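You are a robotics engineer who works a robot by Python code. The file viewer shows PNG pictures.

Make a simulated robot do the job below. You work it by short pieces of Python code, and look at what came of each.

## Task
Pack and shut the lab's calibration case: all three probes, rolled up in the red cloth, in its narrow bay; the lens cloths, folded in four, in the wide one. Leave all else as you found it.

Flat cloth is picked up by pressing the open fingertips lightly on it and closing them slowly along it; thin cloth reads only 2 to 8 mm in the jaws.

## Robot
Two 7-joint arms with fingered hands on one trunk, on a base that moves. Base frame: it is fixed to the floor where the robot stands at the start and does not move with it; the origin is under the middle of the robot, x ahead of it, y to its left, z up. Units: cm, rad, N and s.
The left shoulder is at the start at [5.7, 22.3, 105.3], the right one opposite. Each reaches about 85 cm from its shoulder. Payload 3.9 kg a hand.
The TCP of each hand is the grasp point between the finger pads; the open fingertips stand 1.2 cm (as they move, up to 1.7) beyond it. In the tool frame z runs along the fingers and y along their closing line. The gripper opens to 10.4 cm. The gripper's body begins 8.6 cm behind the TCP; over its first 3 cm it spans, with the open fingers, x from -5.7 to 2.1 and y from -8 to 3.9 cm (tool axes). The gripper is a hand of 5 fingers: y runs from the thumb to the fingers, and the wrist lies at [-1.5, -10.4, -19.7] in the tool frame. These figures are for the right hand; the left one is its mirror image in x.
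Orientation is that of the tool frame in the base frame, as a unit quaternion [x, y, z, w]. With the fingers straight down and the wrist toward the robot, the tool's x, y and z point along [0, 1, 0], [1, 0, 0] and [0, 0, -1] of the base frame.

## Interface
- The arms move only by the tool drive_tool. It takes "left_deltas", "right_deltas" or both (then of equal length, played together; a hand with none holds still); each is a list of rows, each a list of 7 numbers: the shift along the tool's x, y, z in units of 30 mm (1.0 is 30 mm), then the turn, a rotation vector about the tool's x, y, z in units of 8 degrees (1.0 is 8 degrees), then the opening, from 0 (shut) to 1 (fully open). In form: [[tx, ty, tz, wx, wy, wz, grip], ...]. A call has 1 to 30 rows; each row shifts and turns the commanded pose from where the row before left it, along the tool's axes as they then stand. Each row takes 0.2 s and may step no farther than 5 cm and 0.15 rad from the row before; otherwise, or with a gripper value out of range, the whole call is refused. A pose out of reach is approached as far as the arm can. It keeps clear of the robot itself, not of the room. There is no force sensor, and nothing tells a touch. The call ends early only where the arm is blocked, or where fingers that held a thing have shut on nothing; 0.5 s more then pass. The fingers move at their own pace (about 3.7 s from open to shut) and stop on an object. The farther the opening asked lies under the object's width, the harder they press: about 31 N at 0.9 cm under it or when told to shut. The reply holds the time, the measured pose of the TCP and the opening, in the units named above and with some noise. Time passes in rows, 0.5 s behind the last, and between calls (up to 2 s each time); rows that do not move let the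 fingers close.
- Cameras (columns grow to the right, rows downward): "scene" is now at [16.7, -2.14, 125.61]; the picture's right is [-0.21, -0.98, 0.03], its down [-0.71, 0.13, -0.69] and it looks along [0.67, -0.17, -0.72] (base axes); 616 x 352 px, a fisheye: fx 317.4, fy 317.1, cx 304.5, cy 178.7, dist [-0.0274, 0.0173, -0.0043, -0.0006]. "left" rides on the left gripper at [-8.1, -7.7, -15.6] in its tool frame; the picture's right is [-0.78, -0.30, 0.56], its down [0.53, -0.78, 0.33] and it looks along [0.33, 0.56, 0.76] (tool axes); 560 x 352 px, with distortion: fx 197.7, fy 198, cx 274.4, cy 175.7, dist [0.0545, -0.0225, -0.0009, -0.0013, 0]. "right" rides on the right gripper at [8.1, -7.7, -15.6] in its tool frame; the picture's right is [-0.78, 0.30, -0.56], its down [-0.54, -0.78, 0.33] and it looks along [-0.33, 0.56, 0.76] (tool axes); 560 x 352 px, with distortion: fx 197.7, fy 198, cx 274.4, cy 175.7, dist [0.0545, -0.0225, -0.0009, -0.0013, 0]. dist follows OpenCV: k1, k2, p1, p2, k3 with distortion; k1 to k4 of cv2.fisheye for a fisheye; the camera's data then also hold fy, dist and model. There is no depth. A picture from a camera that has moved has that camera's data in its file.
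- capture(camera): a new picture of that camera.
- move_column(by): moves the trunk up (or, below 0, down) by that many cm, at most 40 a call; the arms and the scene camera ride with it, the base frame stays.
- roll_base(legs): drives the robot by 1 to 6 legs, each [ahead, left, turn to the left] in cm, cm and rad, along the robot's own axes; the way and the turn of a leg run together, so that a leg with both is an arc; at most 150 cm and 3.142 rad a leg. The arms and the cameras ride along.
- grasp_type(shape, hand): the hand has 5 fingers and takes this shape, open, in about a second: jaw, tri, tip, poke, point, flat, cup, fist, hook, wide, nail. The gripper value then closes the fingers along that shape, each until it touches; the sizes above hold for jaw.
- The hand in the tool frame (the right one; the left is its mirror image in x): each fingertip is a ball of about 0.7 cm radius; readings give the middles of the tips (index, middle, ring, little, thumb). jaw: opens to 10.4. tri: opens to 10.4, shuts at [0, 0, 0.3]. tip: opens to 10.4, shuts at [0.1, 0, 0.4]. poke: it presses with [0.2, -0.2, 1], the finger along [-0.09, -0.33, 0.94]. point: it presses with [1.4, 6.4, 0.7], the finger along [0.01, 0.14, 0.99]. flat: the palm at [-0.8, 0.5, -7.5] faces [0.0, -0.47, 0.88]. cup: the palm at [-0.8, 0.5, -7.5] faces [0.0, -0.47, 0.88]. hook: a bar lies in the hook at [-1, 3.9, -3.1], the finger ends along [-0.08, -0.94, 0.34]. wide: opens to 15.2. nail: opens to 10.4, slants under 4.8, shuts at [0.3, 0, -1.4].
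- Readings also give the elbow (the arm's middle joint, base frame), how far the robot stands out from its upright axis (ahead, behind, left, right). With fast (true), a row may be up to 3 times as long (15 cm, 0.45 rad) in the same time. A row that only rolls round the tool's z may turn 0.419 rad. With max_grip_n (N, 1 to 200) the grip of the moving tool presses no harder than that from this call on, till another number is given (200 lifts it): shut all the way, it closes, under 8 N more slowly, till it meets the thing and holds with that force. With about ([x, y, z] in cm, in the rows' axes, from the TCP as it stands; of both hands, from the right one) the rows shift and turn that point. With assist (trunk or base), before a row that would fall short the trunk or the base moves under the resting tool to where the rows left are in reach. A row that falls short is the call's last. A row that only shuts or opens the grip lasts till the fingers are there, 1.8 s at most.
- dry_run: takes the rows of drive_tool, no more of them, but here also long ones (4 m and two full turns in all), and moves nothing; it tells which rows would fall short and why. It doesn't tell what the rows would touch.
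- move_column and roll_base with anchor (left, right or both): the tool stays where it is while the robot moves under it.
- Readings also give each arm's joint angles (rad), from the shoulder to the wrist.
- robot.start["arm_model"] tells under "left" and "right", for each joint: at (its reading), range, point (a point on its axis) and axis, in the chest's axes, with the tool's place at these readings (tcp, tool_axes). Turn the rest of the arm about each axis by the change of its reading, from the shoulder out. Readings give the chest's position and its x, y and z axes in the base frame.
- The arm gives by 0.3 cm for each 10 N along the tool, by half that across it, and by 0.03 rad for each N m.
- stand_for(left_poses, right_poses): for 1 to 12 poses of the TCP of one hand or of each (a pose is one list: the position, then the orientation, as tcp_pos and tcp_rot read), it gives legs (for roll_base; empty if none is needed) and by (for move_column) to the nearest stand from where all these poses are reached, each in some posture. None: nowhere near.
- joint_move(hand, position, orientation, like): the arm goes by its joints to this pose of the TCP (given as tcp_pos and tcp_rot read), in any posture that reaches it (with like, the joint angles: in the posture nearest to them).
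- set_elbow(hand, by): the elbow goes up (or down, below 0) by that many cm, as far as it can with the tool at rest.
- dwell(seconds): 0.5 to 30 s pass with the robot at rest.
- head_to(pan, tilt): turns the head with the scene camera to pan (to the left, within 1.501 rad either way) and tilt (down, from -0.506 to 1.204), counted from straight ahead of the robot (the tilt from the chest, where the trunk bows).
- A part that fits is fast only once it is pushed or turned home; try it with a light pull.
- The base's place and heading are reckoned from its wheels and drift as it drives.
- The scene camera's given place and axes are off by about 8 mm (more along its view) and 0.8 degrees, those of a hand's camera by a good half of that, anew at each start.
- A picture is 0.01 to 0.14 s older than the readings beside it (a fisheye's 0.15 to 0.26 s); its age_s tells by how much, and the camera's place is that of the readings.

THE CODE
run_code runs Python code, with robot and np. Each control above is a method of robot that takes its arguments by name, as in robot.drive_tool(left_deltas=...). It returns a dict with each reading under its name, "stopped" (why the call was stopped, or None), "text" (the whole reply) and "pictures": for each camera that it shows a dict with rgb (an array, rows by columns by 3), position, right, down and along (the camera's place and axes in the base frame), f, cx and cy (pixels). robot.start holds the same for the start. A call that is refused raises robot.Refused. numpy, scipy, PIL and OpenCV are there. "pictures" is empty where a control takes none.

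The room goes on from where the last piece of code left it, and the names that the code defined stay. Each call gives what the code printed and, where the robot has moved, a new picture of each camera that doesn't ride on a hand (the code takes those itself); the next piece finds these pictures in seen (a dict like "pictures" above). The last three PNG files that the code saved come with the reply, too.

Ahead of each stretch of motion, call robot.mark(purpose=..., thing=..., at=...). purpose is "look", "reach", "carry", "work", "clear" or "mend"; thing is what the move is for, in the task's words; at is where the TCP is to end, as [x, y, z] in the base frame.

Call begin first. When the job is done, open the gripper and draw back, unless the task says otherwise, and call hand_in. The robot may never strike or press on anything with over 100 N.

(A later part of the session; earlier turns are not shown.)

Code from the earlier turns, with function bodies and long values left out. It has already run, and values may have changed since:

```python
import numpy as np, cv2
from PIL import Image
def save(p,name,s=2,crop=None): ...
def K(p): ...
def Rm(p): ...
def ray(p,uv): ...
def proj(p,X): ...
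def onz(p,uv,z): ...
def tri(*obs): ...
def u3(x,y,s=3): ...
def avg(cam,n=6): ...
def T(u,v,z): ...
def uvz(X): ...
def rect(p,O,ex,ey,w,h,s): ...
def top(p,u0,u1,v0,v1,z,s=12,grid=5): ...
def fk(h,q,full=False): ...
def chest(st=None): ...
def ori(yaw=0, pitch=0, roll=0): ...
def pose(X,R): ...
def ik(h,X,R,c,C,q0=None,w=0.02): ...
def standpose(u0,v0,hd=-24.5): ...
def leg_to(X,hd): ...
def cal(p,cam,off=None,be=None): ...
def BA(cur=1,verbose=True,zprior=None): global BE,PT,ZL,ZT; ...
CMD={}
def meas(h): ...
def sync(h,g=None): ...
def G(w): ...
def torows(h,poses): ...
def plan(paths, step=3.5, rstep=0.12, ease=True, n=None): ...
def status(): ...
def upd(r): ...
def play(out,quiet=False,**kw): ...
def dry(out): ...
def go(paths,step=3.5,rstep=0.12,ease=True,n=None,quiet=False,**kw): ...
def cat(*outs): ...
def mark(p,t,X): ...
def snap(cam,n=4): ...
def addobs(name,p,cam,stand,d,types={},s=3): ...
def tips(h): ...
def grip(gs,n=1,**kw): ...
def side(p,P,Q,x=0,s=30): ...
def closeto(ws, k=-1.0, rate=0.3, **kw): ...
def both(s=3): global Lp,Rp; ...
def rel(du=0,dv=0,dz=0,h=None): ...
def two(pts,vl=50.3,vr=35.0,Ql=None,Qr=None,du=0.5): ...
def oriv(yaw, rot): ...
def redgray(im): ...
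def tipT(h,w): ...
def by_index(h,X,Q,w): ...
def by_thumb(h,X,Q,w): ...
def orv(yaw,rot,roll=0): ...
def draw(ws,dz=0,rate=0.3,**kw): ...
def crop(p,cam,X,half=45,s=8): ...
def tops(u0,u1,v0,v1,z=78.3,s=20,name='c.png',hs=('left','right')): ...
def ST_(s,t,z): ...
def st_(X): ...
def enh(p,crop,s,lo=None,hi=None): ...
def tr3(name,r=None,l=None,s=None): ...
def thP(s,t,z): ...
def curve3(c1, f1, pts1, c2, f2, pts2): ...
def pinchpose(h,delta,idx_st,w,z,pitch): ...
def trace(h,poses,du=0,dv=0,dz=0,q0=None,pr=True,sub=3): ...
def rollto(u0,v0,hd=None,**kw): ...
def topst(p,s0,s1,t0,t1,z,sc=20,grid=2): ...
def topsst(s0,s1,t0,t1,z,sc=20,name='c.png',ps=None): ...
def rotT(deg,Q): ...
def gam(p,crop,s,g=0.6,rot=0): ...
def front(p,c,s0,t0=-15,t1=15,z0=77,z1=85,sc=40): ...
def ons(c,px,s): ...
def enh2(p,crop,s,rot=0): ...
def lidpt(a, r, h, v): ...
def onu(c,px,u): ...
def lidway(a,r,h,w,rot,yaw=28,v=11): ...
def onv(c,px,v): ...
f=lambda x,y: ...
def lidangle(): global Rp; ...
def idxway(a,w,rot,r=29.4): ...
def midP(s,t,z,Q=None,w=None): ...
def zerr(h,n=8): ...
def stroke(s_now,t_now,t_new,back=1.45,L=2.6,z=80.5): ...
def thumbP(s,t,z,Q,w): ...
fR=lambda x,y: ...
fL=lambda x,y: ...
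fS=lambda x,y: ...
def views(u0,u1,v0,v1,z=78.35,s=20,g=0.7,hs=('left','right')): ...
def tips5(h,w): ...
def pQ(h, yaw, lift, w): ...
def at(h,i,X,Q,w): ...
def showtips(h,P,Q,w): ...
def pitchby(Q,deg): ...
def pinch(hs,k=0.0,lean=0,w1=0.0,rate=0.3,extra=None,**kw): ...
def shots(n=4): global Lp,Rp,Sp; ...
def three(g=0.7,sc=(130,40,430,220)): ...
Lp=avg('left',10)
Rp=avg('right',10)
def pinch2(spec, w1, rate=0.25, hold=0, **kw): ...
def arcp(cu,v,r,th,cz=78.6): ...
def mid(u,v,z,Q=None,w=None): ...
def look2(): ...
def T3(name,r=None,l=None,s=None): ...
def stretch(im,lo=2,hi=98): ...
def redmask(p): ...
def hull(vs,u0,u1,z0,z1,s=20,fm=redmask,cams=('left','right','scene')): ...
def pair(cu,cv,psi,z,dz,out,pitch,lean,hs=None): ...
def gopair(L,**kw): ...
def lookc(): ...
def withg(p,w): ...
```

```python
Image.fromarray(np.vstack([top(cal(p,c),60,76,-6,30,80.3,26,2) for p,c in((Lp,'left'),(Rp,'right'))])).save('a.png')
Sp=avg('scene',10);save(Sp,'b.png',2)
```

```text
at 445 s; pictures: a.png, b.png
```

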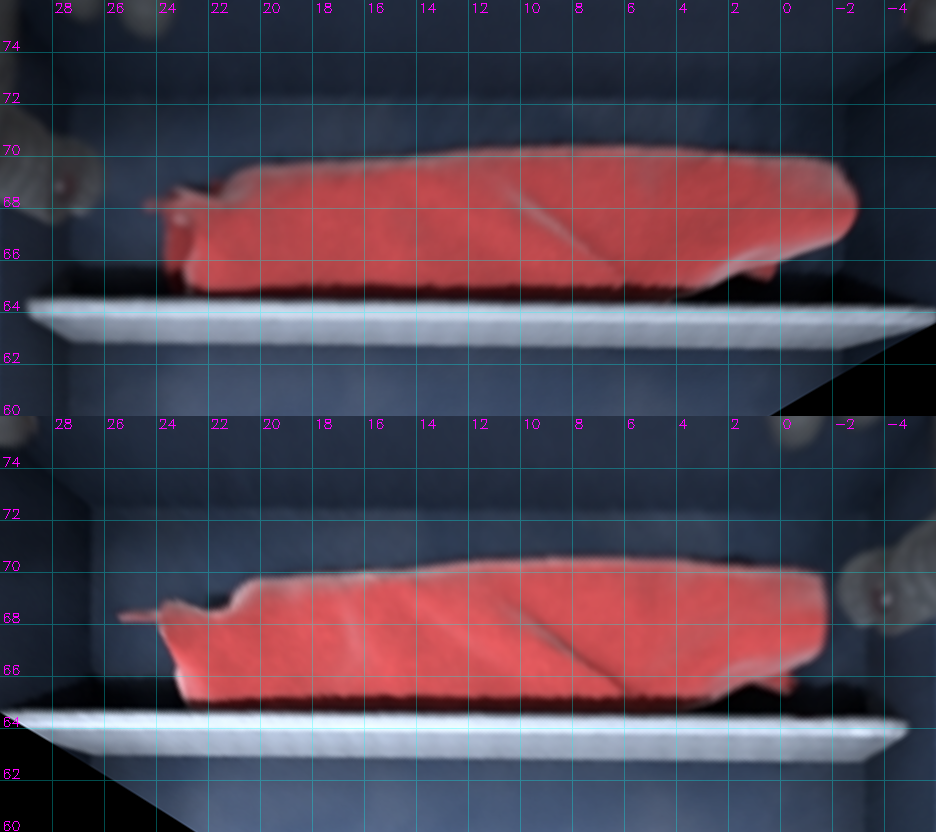

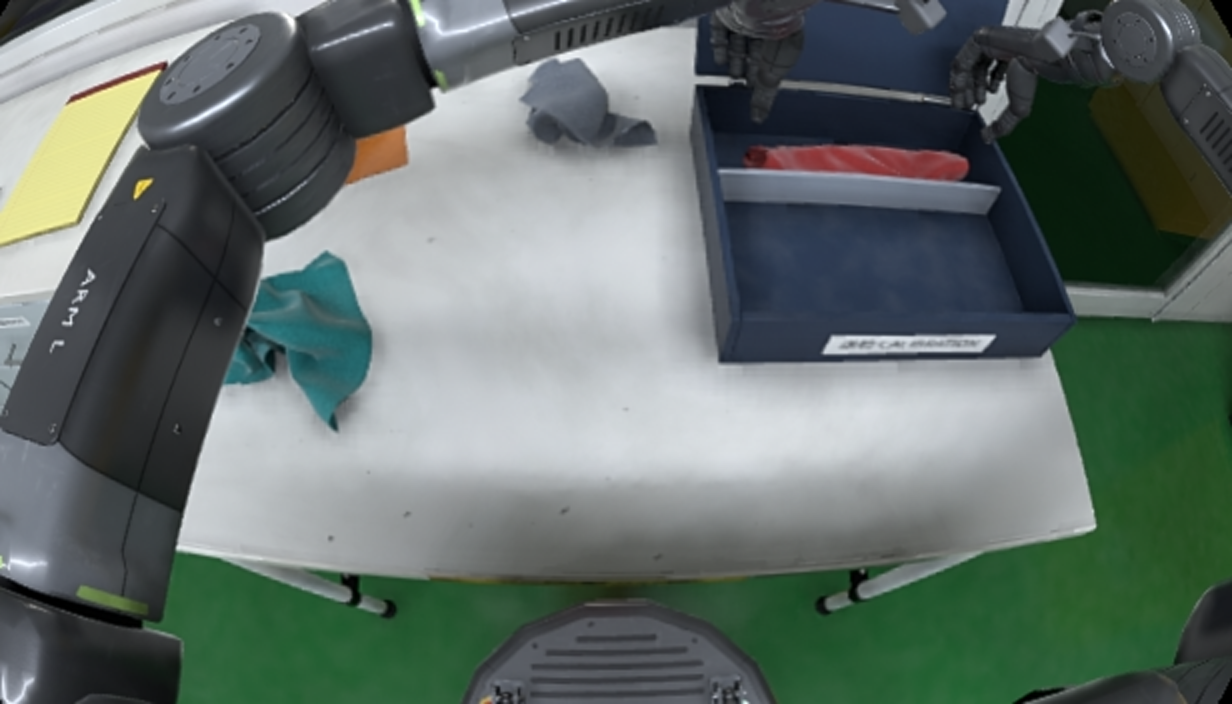

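```python
c_now,C_now=chest()
PL=T(62.5,60,94);QL=ori(-50,0,0);PR=T(53,38,94);QR=ori(0,0,0)
print(trace('left',[tuple(CMD['left'][:2]),(T(65,35,93),ori(-25,0,0)),(PL,QL)]),trace('right',[tuple(CMD['right'][:2]),(T(62,10,93),ori(12,0,0)),(PR,QR)]))
mark('reach','teal lens cloth',T(43,59,80))
go({'left':[(T(65.5,36,93),ori(-26,0,0),G(4)),(PL,QL,G(4))],'right':[(T(63,11,93),ori(12,0,0),G(4)),(PR,QR,G(4))]},step=4)
shots(6);SpA=Sp;LpA=Lp;RpA=Rp
save(Lp,'a.png',2);save(Rp,'b.png',2);save(Sp,'c.png',2)
```

```text
left [68. 24. 89.] [ 1.74 -0.06 -1.48  1.19  0.97 -1.28  1.03] err 0.00
   left [65. 35. 93.] [ 1.77  0.32 -1.39  1.57  1.13 -1.32  0.84] err 0.00
   left [62. 60. 94.] [ 1.64  0.97 -1.18  1.68  1.66 -1.25 -0.17] err 0.00
   right [68.  1. 89.] [ 1.76  1.14 -1.51  1.53  1.5  -0.98  0.13] err 0.00
   right [62. 10. 93.] [ 1.87  1.11 -1.5   1.88  1.33 -1.19  0.61] err 0.00
   right [53. 38. 94.] [ 1.97  0.34 -1.52  2.02  1.18 -1.66  1.65] err 0.00
(np.float64(0.0), np.float64(0.34)) (np.float64(0.0), np.float64(0.35))
left at [62.58 60.05 93.92] err [ 0.08  0.05 -0.08] rot [-0.  -0.2 -0.2] w 3.89 q [ 1.65  0.97 -1.18  1.68  1.66 -1.25 -0.17] elb [ 34.  86. 104.]
right at [53.07 38.12 93.93] err [ 0.07  0.12 -0.07] rot [-0.1 -0.1  0.2] w 3.98 q [ 1.98  0.35 -1.53  2.03  1.18 -1.64  1.65] elb [ 44.   6. 113.]
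chest [  9.64  38.05 105.93] clock 448.8
at 449 s; pictures: scene, a.png, b.png, c.png
```

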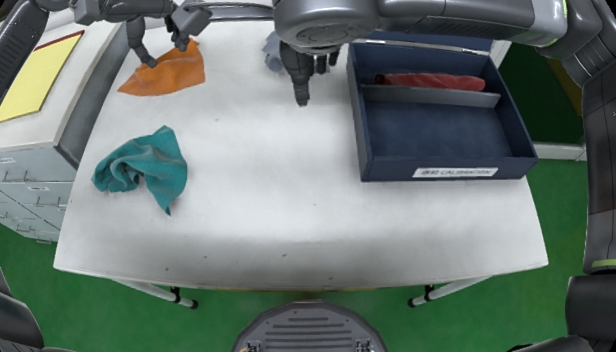

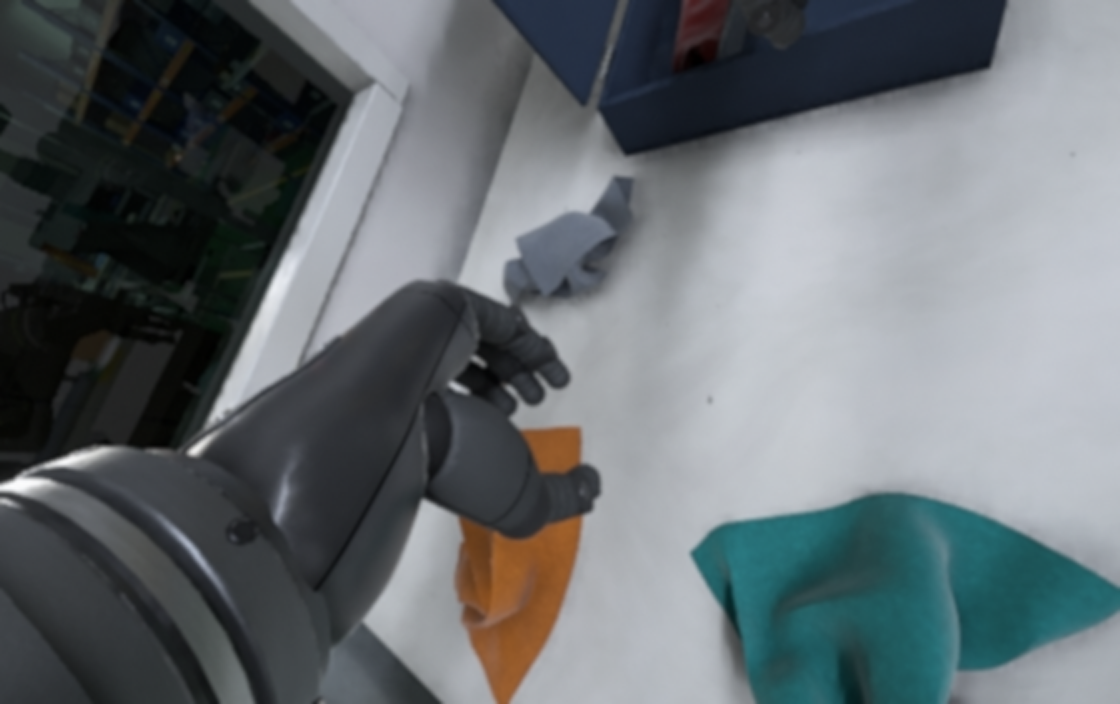

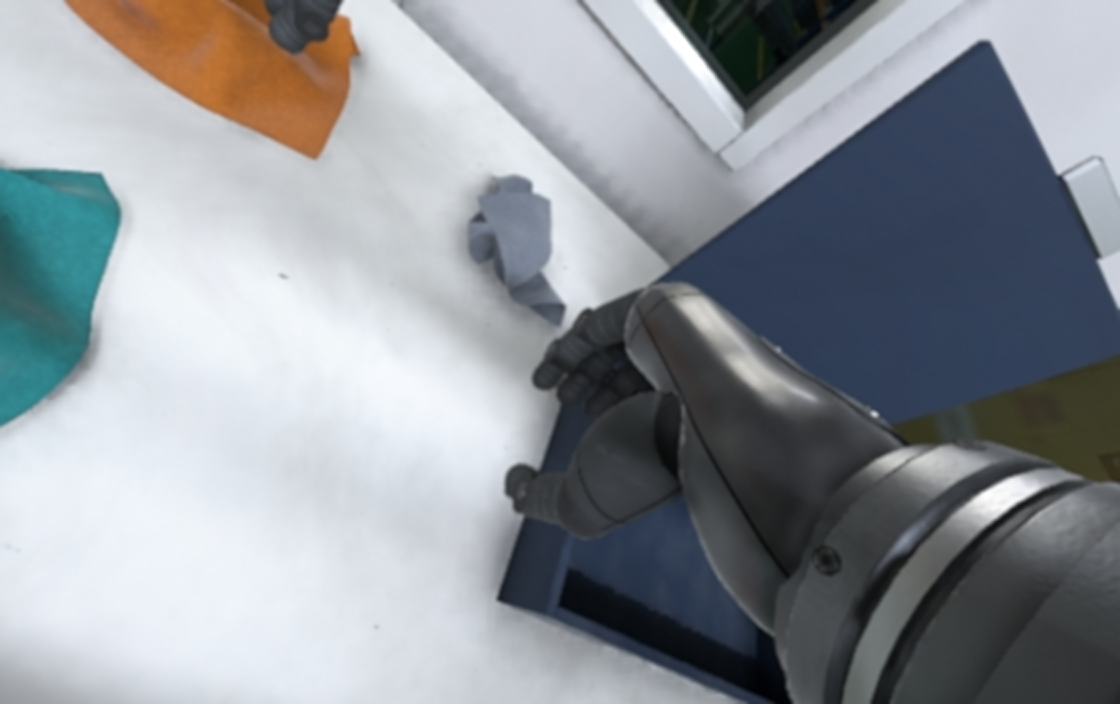

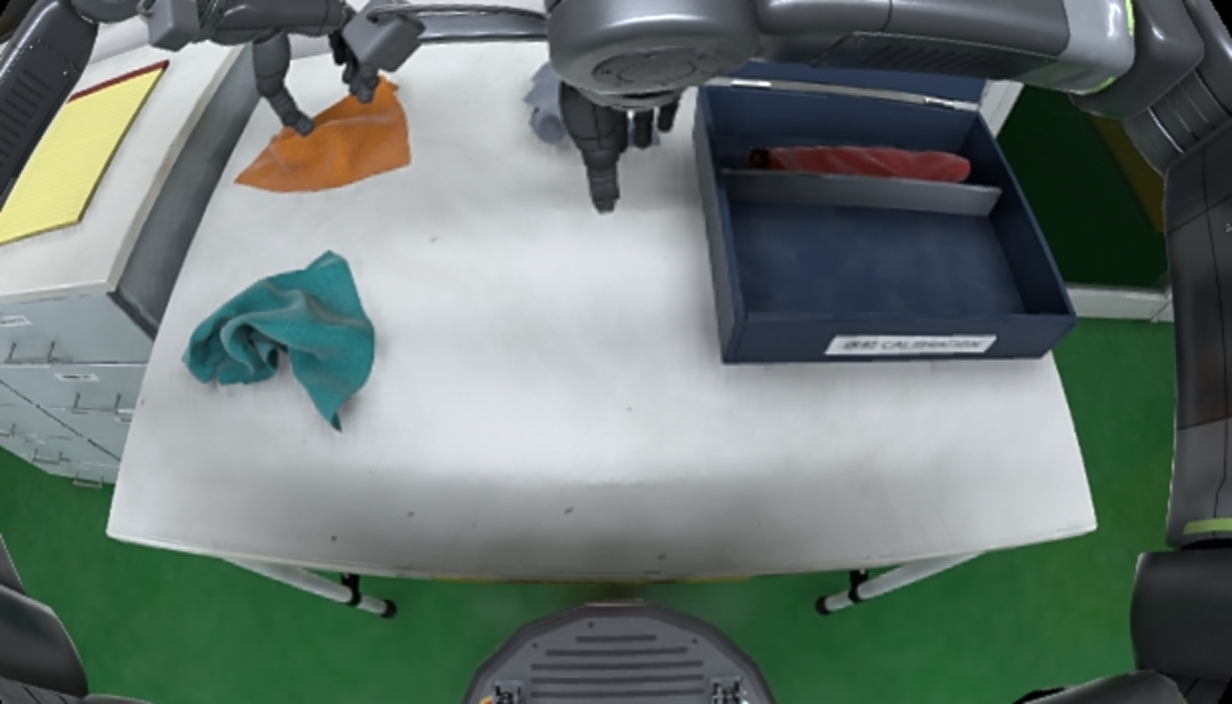

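```python
status()
```

```text
left at [62.58 60.05 93.92] err [ 0.08  0.05 -0.08] rot [-0.  -0.2 -0.2] w 3.89 q [ 1.65  0.97 -1.18  1.68  1.66 -1.25 -0.17] elb [ 34.  86. 104.]
right at [53.07 38.12 93.93] err [ 0.07  0.12 -0.07] rot [-0.1 -0.1  0.2] w 3.98 q [ 1.98  0.35 -1.53  2.03  1.18 -1.64  1.65] elb [ 44.   6. 113.]
chest [  9.64  38.05 105.93] clock 448.8
at 449 s; pictures: none, as the robot has not moved
```

```python
shots(4)
three()
```

```text
at 449 s; pictures: a.png, b.png, c.png
```

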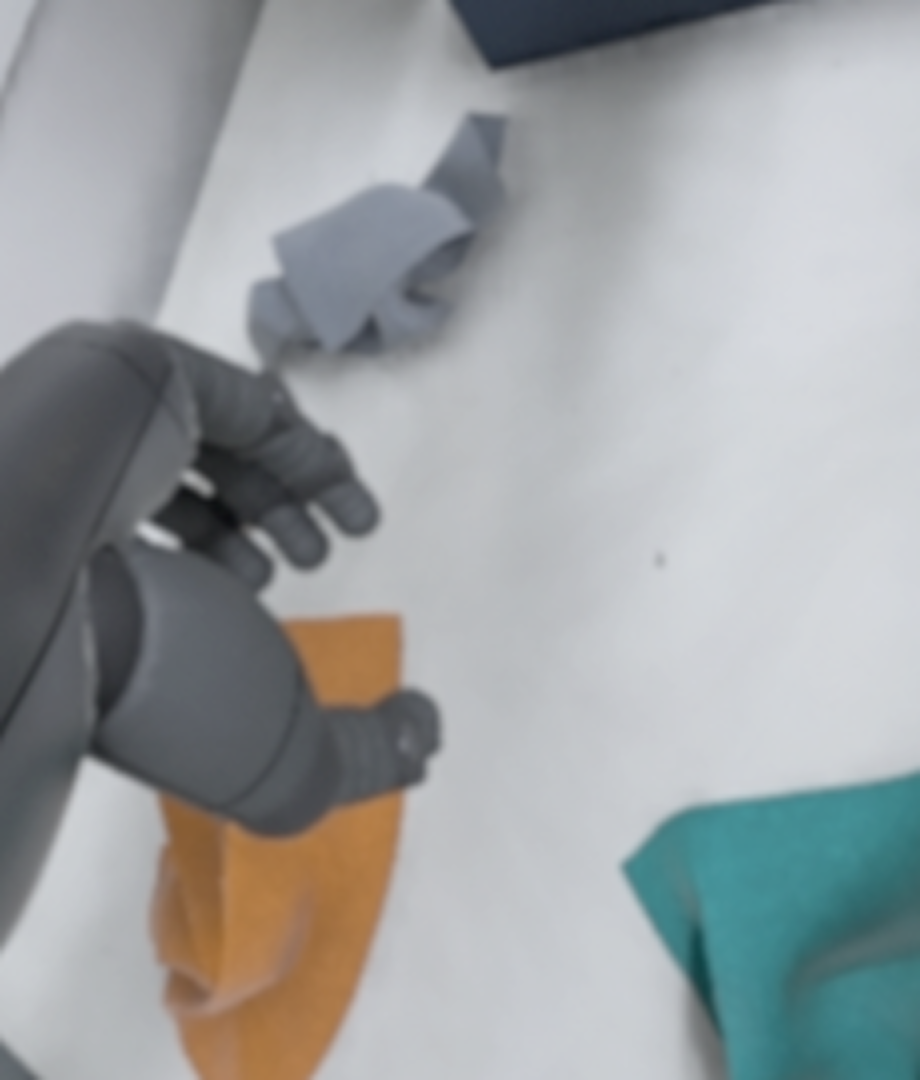

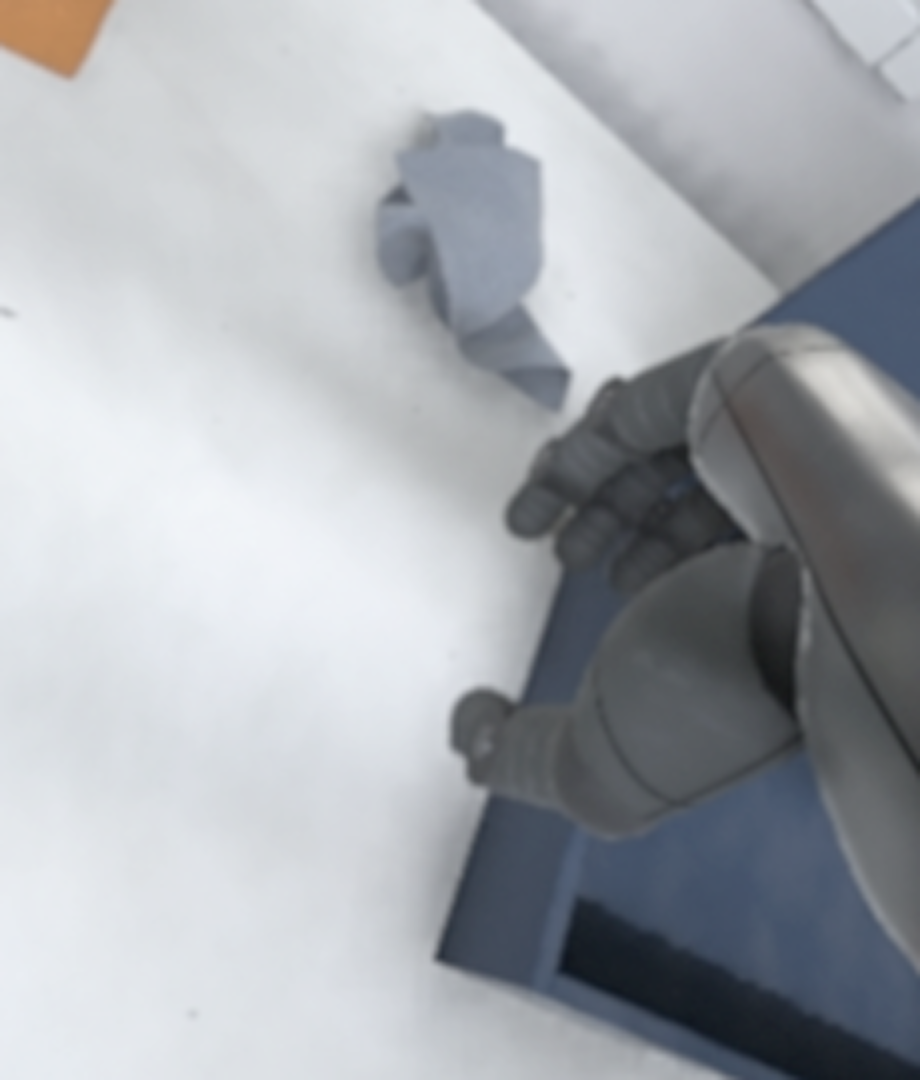

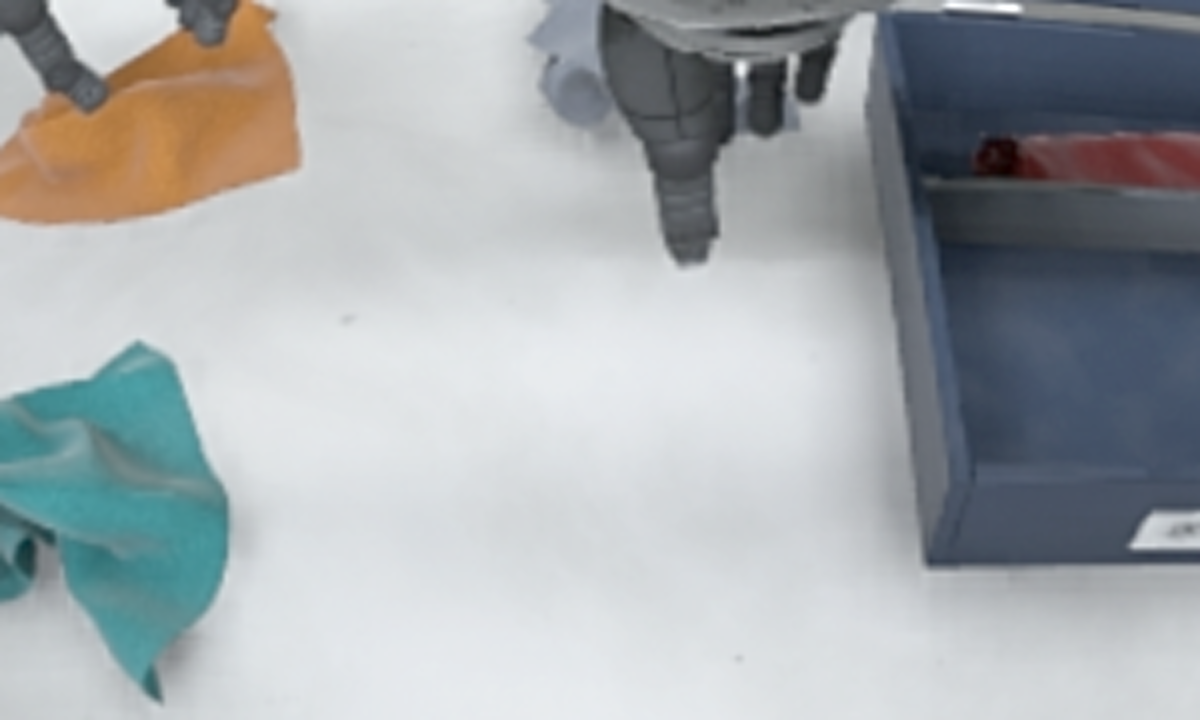

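```python
save(Sp,'a.png',2); save(Lp,'b.png',2); save(Rp,'c.png',2)
import os; print(os.listdir('.'))
```

```text
['now.json', '.link', 'r.png', '.new', 'a.png', '.mark', 'c.png', 's.png', '.shown', 'l.png', 'printed.txt', 'pics', 'b.png']
at 449 s; pictures: a.png, b.png, c.png
```

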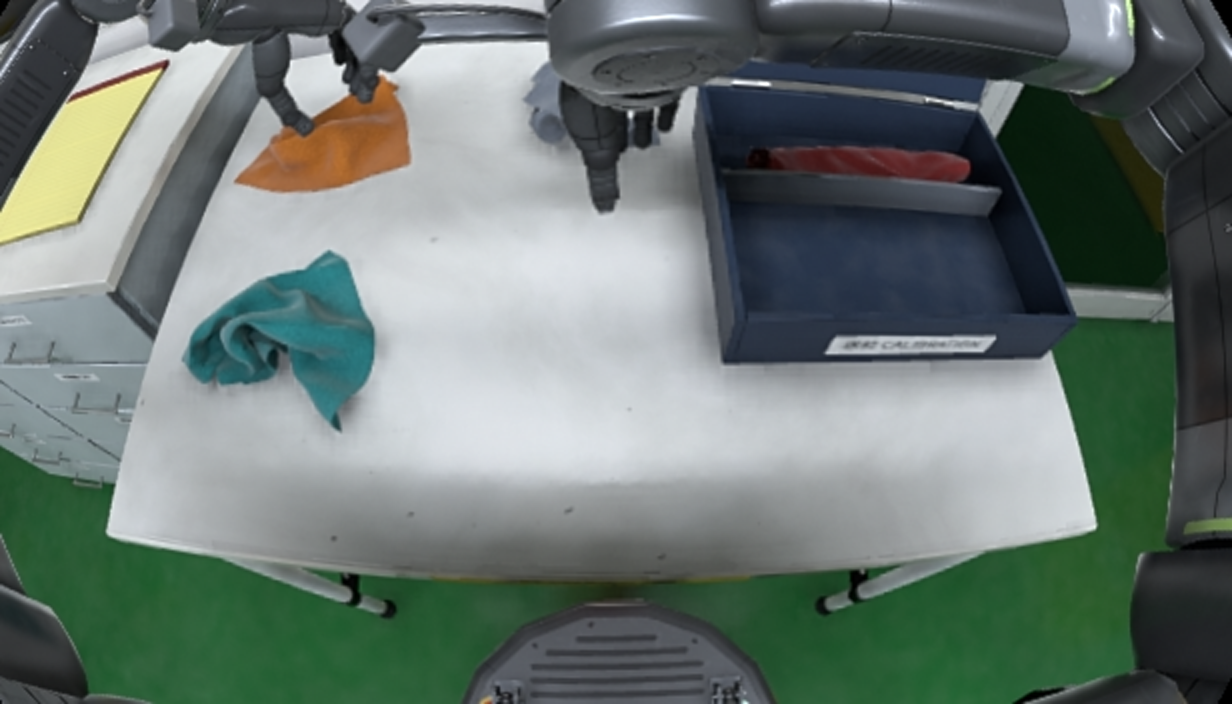

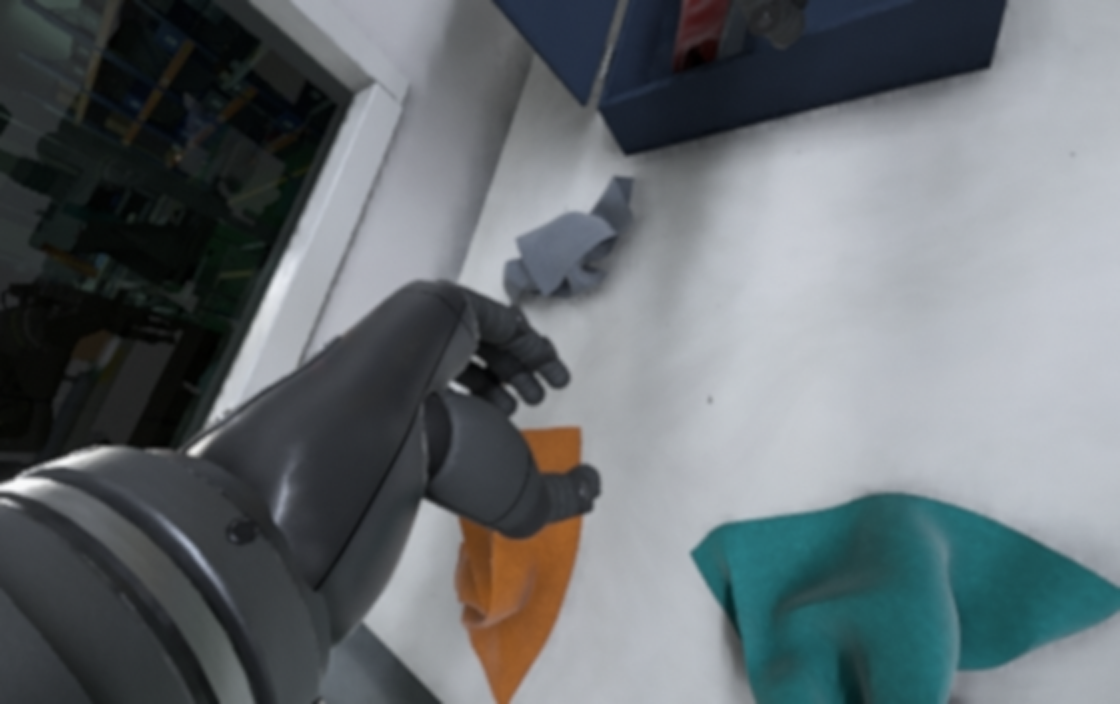

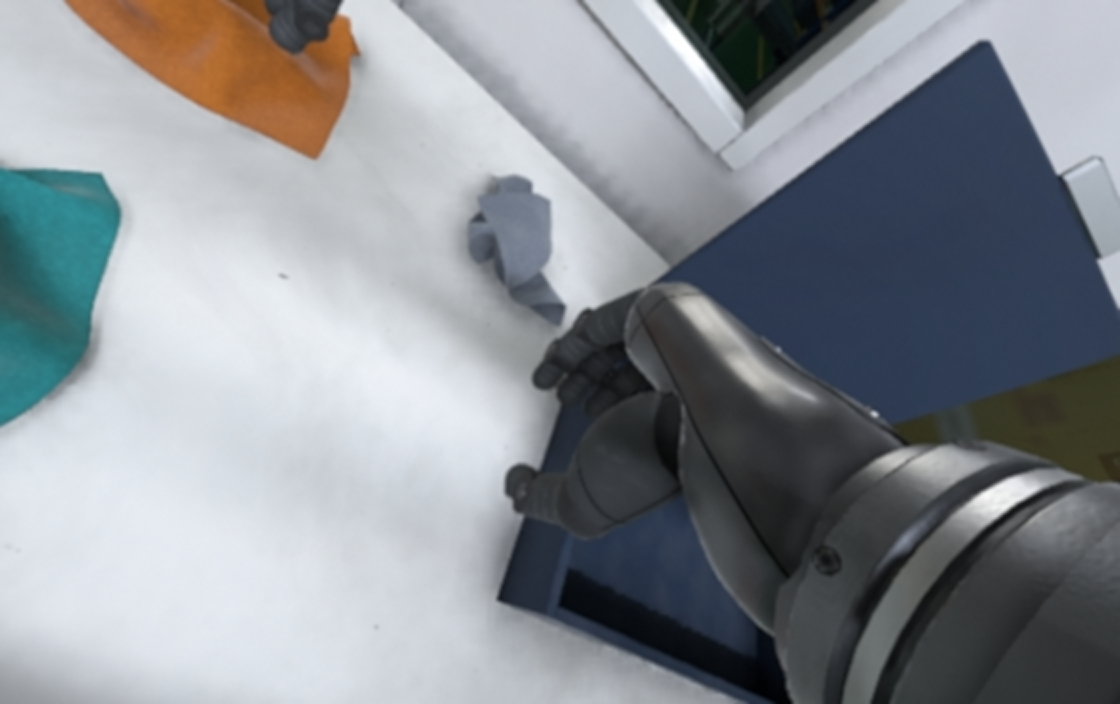

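```python
SpA,LpA,RpA=Sp,Lp,Rp
mark('reach','teal lens cloth',T(45,47,94))
rollto(0.5,46)
status()
shots(4)
save(Sp,'a.png',2); save(Lp,'b.png',2); save(Rp,'c.png',2)
```

```text
roll None [ 0.4 46.2  0. ] -0.429
left at [55.24 68.34 93.96] err [0. 0. 0.] rot [0. 0. 0.] w 3.89 q [ 1.65  0.97 -1.18  1.69  1.66 -1.25 -0.16] elb [ 26.  94. 104.]
right at [45.84 46.41 93.92] err [0. 0. 0.] rot [0. 0. 0.] w 3.98 q [ 1.98  0.35 -1.53  2.03  1.18 -1.64  1.65] elb [ 37.  14. 113.]
chest [  2.39  46.19 105.93] clock 450.6
at 451 s; pictures: scene, a.png, b.png, c.png
```

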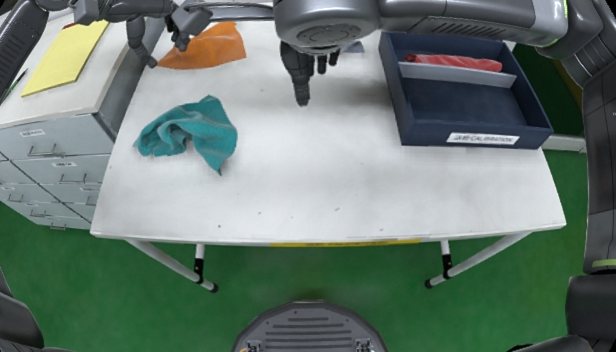

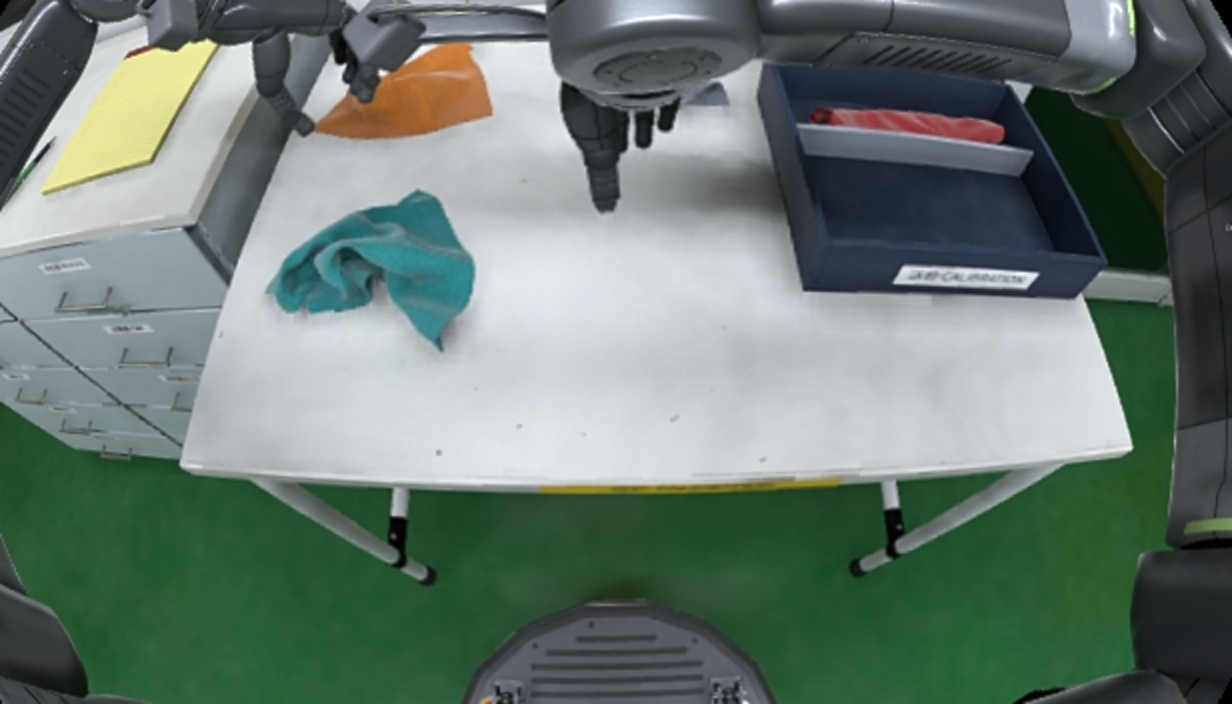

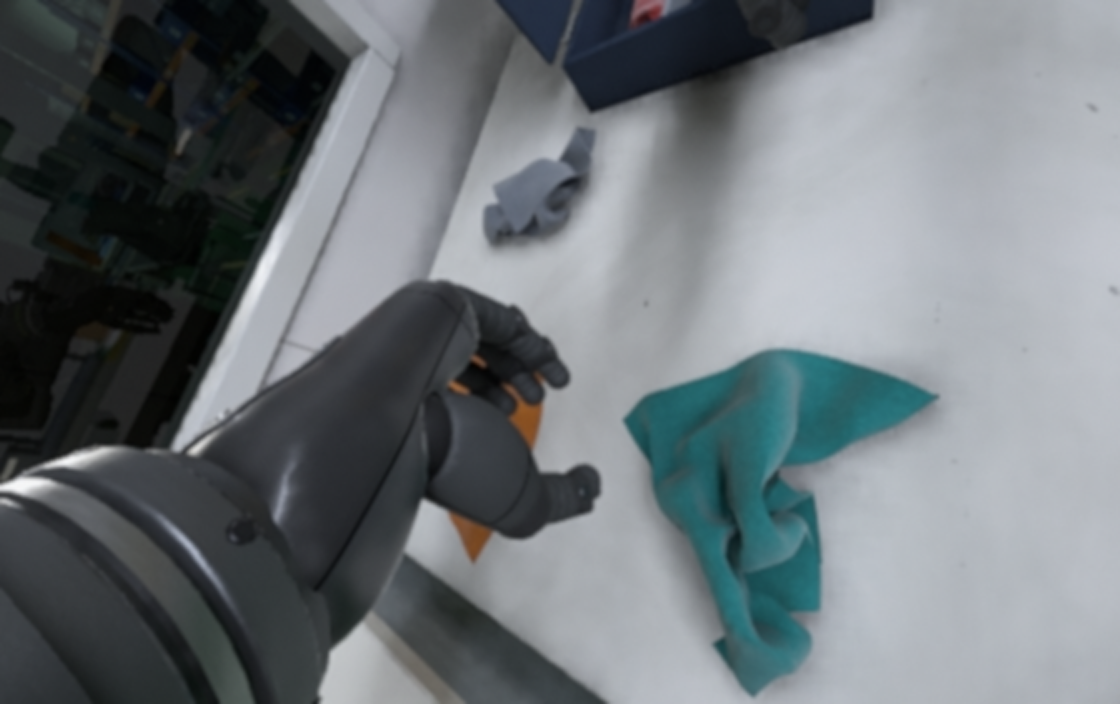

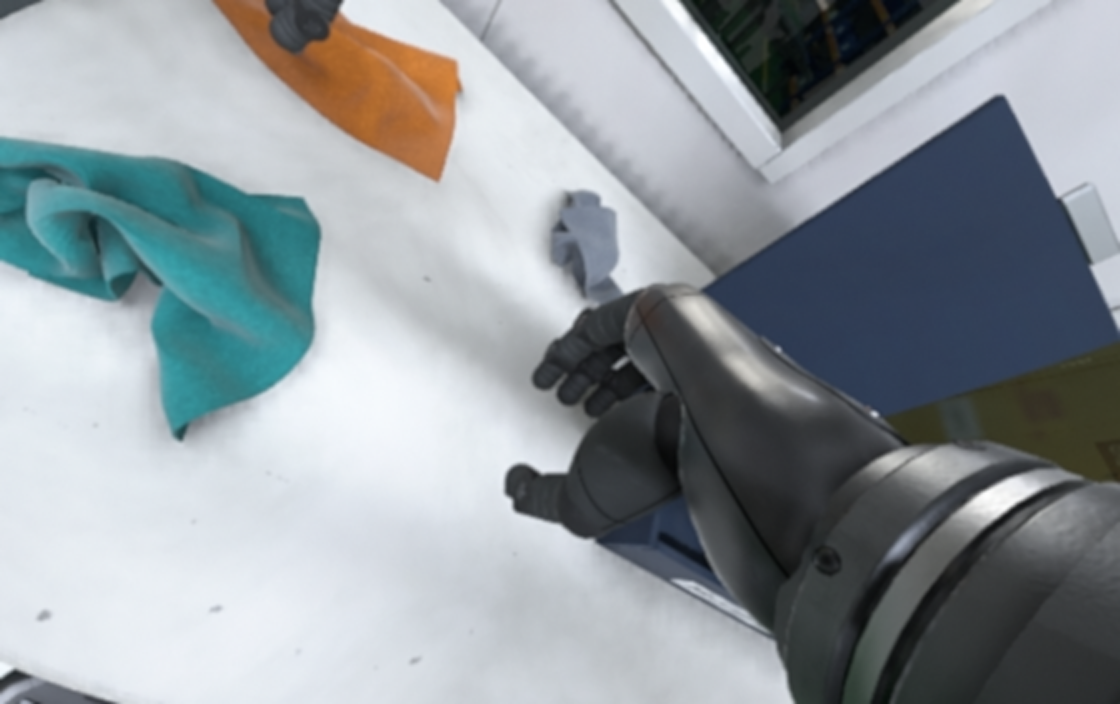

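```python
shots(8)
Image.fromarray(gam(Lp,(300,160,480,352),6,0.8)).save('a.png')
Image.fromarray(gam(Rp,(0,60,180,230),6,0.8)).save('b.png')
Image.fromarray(gam(Sp,(120,85,250,185),8,0.8)).save('c.png')
X,e=tri((cal(SpA,'scene'),(54,146.5)),(cal(Sp,'scene'),(93.5,113.5))); print('cab corner',uvz(X),e)
X,e=tri((cal(SpA,'scene'),(39,110.5)),(cal(Sp,'scene'),(75.5,81))); print('pad corner',uvz(X),e)
```

```text
cab corner [52.66 88.81 83.86] [0.0, 0.0]
pad corner [61.63 97.41 86.24] [0.2, 0.2]
at 451 s; pictures: a.png, b.png, c.png
```

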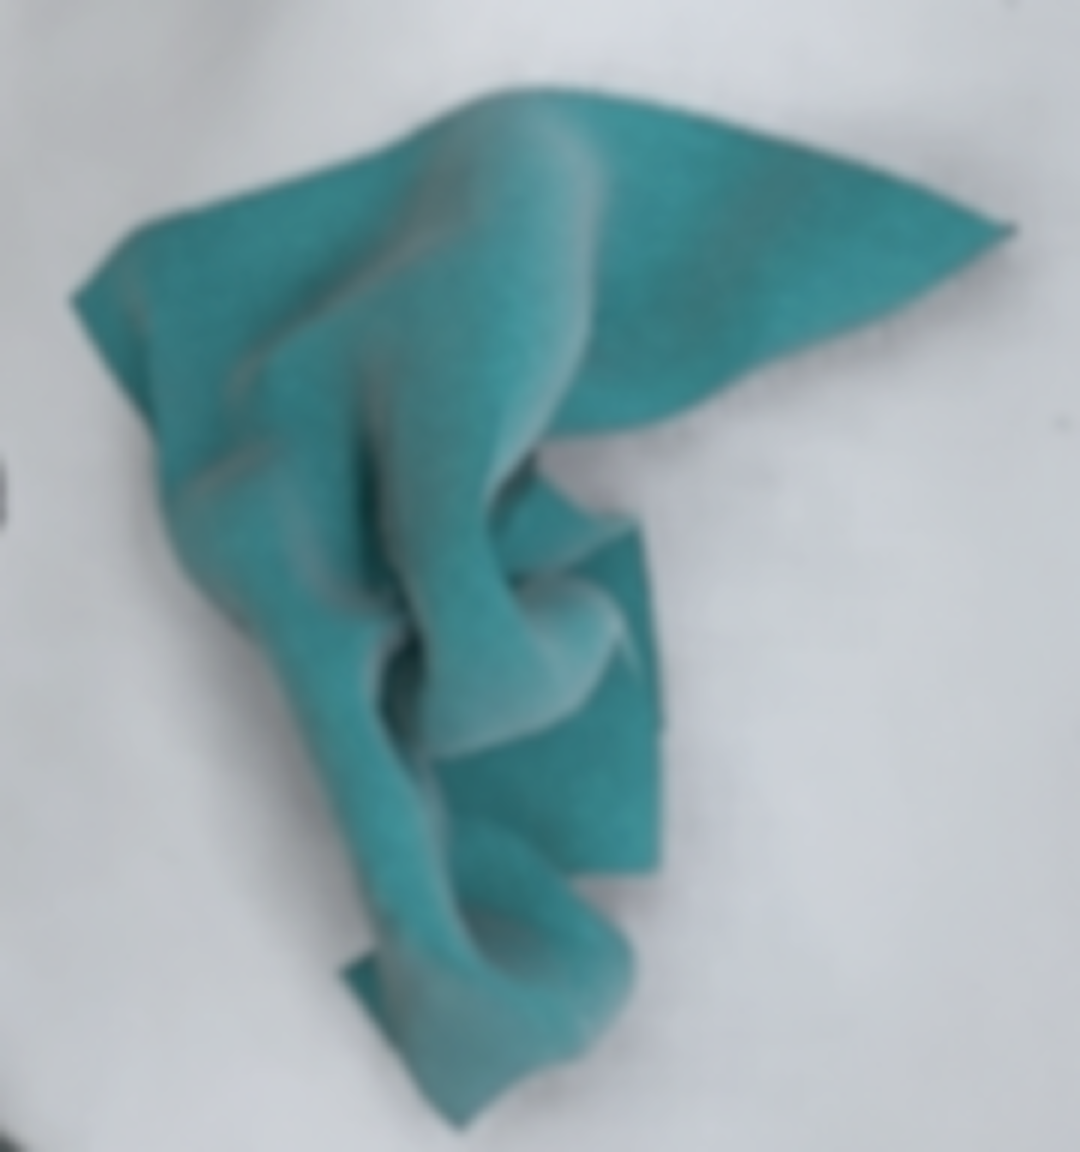

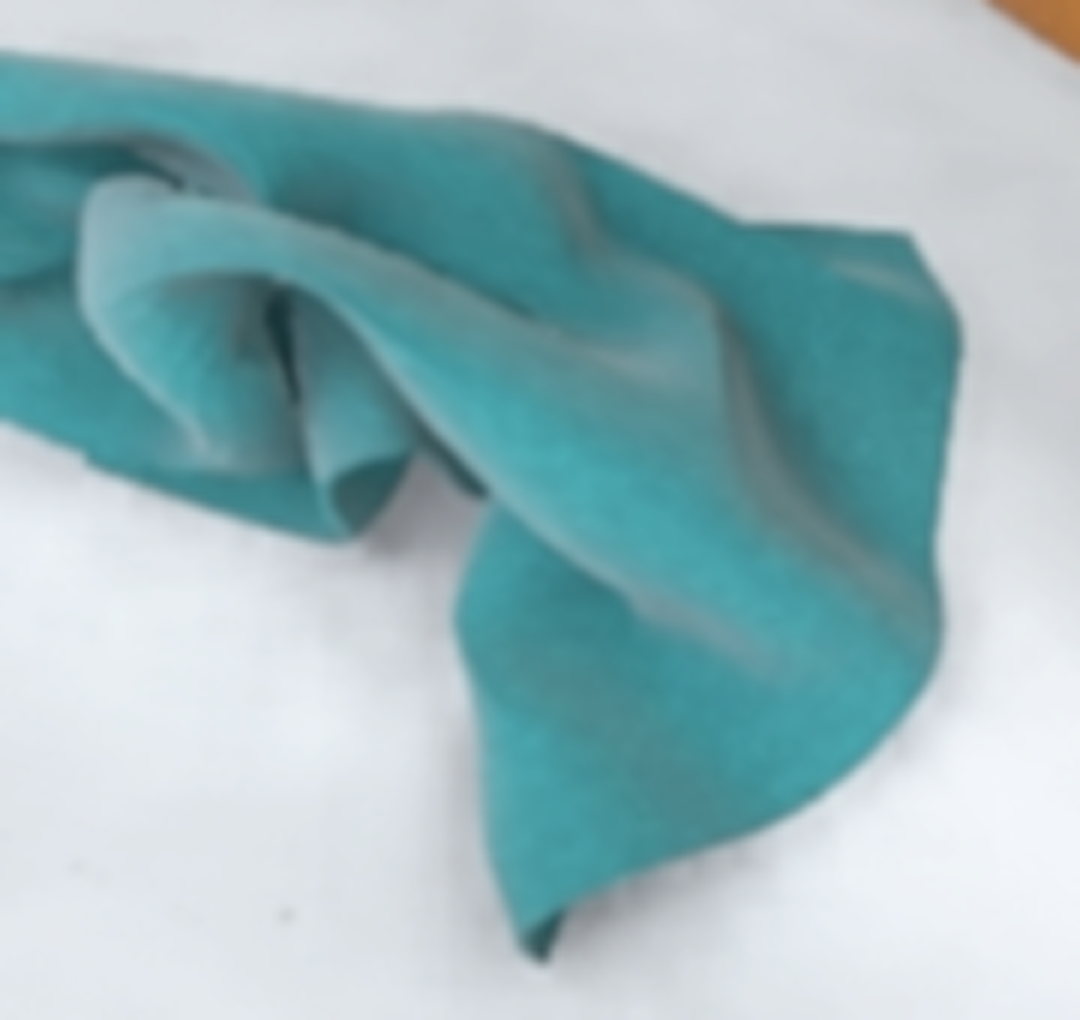

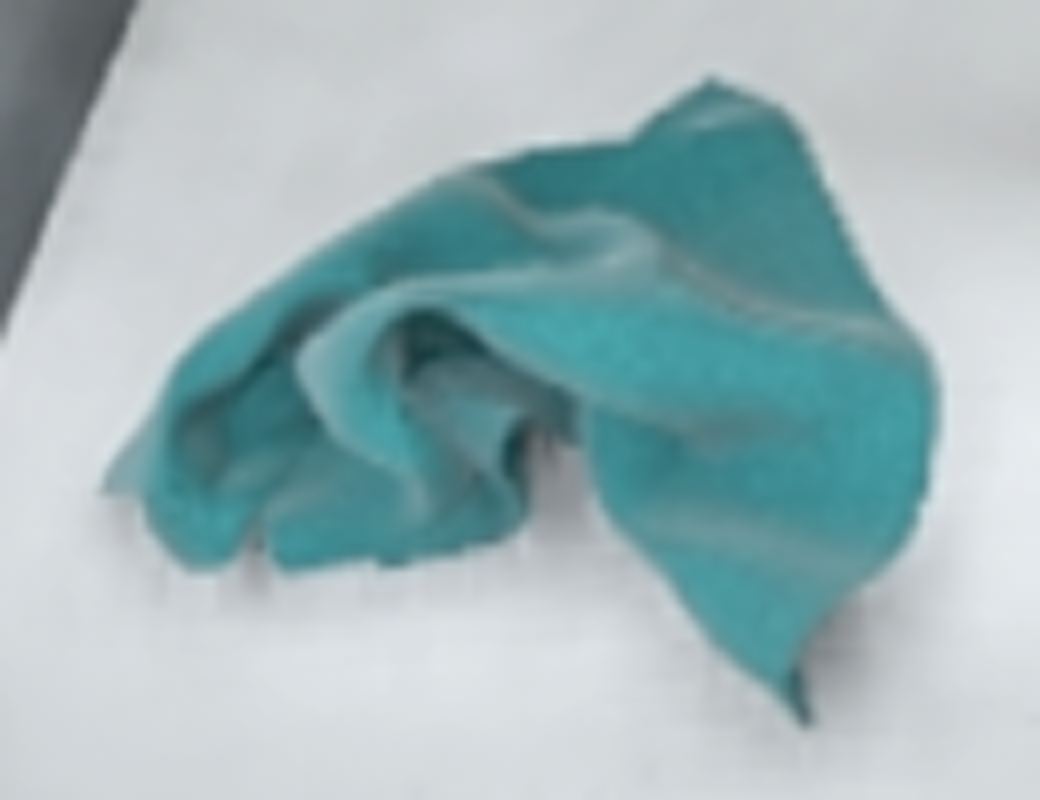

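```python
def px(crop,s,x,y): return (crop[0]+(x+0.5)/s-0.5,crop[1]+(y+0.5)/s-0.5)
cL,cR,cS=(300,160),(0,60),(120,85)
tN=T3('N',px(cR,6,543,962),px(cL,6,1017,229),px(cS,8,808,727))
tF=T3('F',px(cR,6,910,235),px(cL,6,70,300),px(cS,8,712,78))
def edge3(A,ca,pa,B,cb,pb,n=12,pr=True):
    # 3D points of an edge traced as polylines (raw pixels) in two pictures
    A=cal(A,ca);B=cal(B,cb)
    def dens(p,m):
        p=np.array(p,float); s=np.r_[0,np.cumsum(np.linalg.norm(np.diff(p,axis=0),axis=1))]; t=np.linspace(0,s[-1],m); return np.c_[np.interp(t,s,p[:,0]),np.interp(t,s,p[:,1])]
    qa=dens(pa,n); qb=dens(pb,200); out=[]
    oa=np.array(A['position']); ob=np.array(B['position'])
    db=np.array([ray(B,q) for q in qb]); 
    if db.ndim==3: db=db[:,1]
    for k,q in enumerate(qa):
        da=np.array(ray(A,q)); 
        if da.ndim==2: da=da[1]
        nn=np.cross(da,ob-oa); nn/=np.linalg.norm(nn); e=np.abs(db@nn)/np.linalg.norm(db,axis=1)+0.004*np.abs(np.arange(200)/199-k/(n-1))
        j=e.argmin(); X,er=tri((A,q),(B,qb[j])); out.append(uvz(X))
        if pr: print('   ',uvz(X).round(1),er,round(j/199,2))
    return np.array(out)
print('edge N-F')
e1=edge3(Lp,'left',[px(cL,6,*q) for q in[(1017,229),(900,180),(780,140),(650,100),(540,86),(480,96),(380,150),(260,192),(150,222),(70,300)]],Rp,'right',[px(cR,6,*q) for q in[(543,962),(565,908),(620,878),(740,838),(840,778),(915,705),(942,640),(935,540),(950,430),(962,330),(910,235)]],14)
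print('edge N-left')
e2=edge3(Lp,'left',[px(cL,6,*q) for q in[(1000,240),(880,318),(760,365),(690,410),(620,432),(545,436)]],Rp,'right',[px(cR,6,*q) for q in[(520,935),(490,850),(478,720),(455,620),(465,560),(490,505)]],8)
```

```text
N [40.58 60.46 77.9 ] [1.0, 2.8, 1.1]
F [60.1  65.81 77.7 ] [0.2, 1.5, 1.1]
edge N-F
    [40.5 60.5 77.6] [1.8, 1.9] 0.0
    [41.6 60.5 79.1] [0.0, 0.0] 0.07
    [42.7 60.  78.9] [0.1, 0.1] 0.15
    [43.9 59.4 78.1] [0.0, 0.0] 0.24
    [45.2 58.9 77.8] [0.1, 0.1] 0.32
    [46.7 58.5 77.8] [0.0, 0.0] 0.4
    [48.3 58.4 77.8] [0.1, 0.1] 0.47
    [49.9 58.7 77.8] [0.1, 0.1] 0.54
    [51.6 59.5 76.8] [0.1, 0.1] 0.6
    [53.2 60.6 77. ] [0.0, 0.0] 0.67
    [55.1 61.6 76.8] [0.1, 0.1] 0.74
    [57.  62.6 77. ] [0.0, 0.1] 0.82
    [59.5 63.7 75.6] [0.0, 0.0] 0.87
    [61.7 65.6 74.1] [0.0, 0.0] 0.94
edge N-left
    [40.8 61.  78.3] [1.3, 1.3] 0.0
    [41.4 61.6 76.9] [0.0, 0.0] 0.06
    [42.2 62.7 77. ] [0.0, 0.0] 0.21
    [43.3 63.5 77.4] [0.0, 0.0] 0.36
    [44.3 64.4 77.5] [0.0, 0.0] 0.51
    [45.2 65.4 77.2] [0.0, 0.0] 0.64
    [46.4 66.3 77.8] [0.0, 0.0] 0.81
    [47.6 66.7 78.2] [0.0, 0.1] 0.96
at 451 s; pictures: none, as the robot has not moved
```

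```python
def spk(p,x,y,r=4):
    g=p['rgb'].astype(float).mean(2); x0,y0=int(round(x)),int(round(y)); w=g[y0-r:y0+r+1,x0-r:x0+r+1]; d=np.clip(np.median(w)-w,0,None); d[d<0.5*d.max()]=0
    yy,xx=np.mgrid[y0-r:y0+r+1,x0-r:x0+r+1]; return ((d*xx).sum()/d.sum(),(d*yy).sum()/d.sum())
S_=[dict(l=(323,151),r=(214,139.5),s=(262,90.5)),dict(l=(546,53.5),r=(108,304),s=(337,209)),dict(l=(556.5,145),r=(22,307.5),s=(259.5,213))]
for d in S_:
    o={}
    for k,p,c in(('l',Lp,'left'),('r',Rp,'right'),('s',Sp,'scene')):
        try:
            q=spk(p,*d[k],r=3); o[k]=q; print(k,np.round(q,1),uvz(onz(cal(p,c),q,78.1)).round(2))
        except Exception as e: print(k,e)
    T3('sp',o.get('r'),o.get('l'),o.get('s'))
views(36,66,52,84,78.35,30,0.8,hs=())
```

```text
l [322.5 151.2] [60.16 54.86 78.1 ]
r [213.  139.1] [60.26 54.56 78.1 ]
s [261.9  89.8] [60.27 54.31 78.1 ]
sp [60.6  54.51 77.57] [0.3, 0.9, 0.9]
l [545.7  53.5] [34.22 41.74 78.1 ]
r [107.6 304.1] [33.84 53.47 78.1 ]
s [336.7 208.9] [34.18 41.11 78.1 ]
sp [34.13 47.08 82.63] [68.0, 21.6, 40.5]
l [556.4 144.8] [33.8  53.89 78.1 ]
r [ 21.4 307.4] [31.58 59.8  78.1 ]
s [259.1 212.5] [33.81 53.27 78.1 ]
sp [33.25 55.78 80.9 ] [54.5, 21.3, 19.6]
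at 451 s; pictures: a.png, b.png, c.png
```

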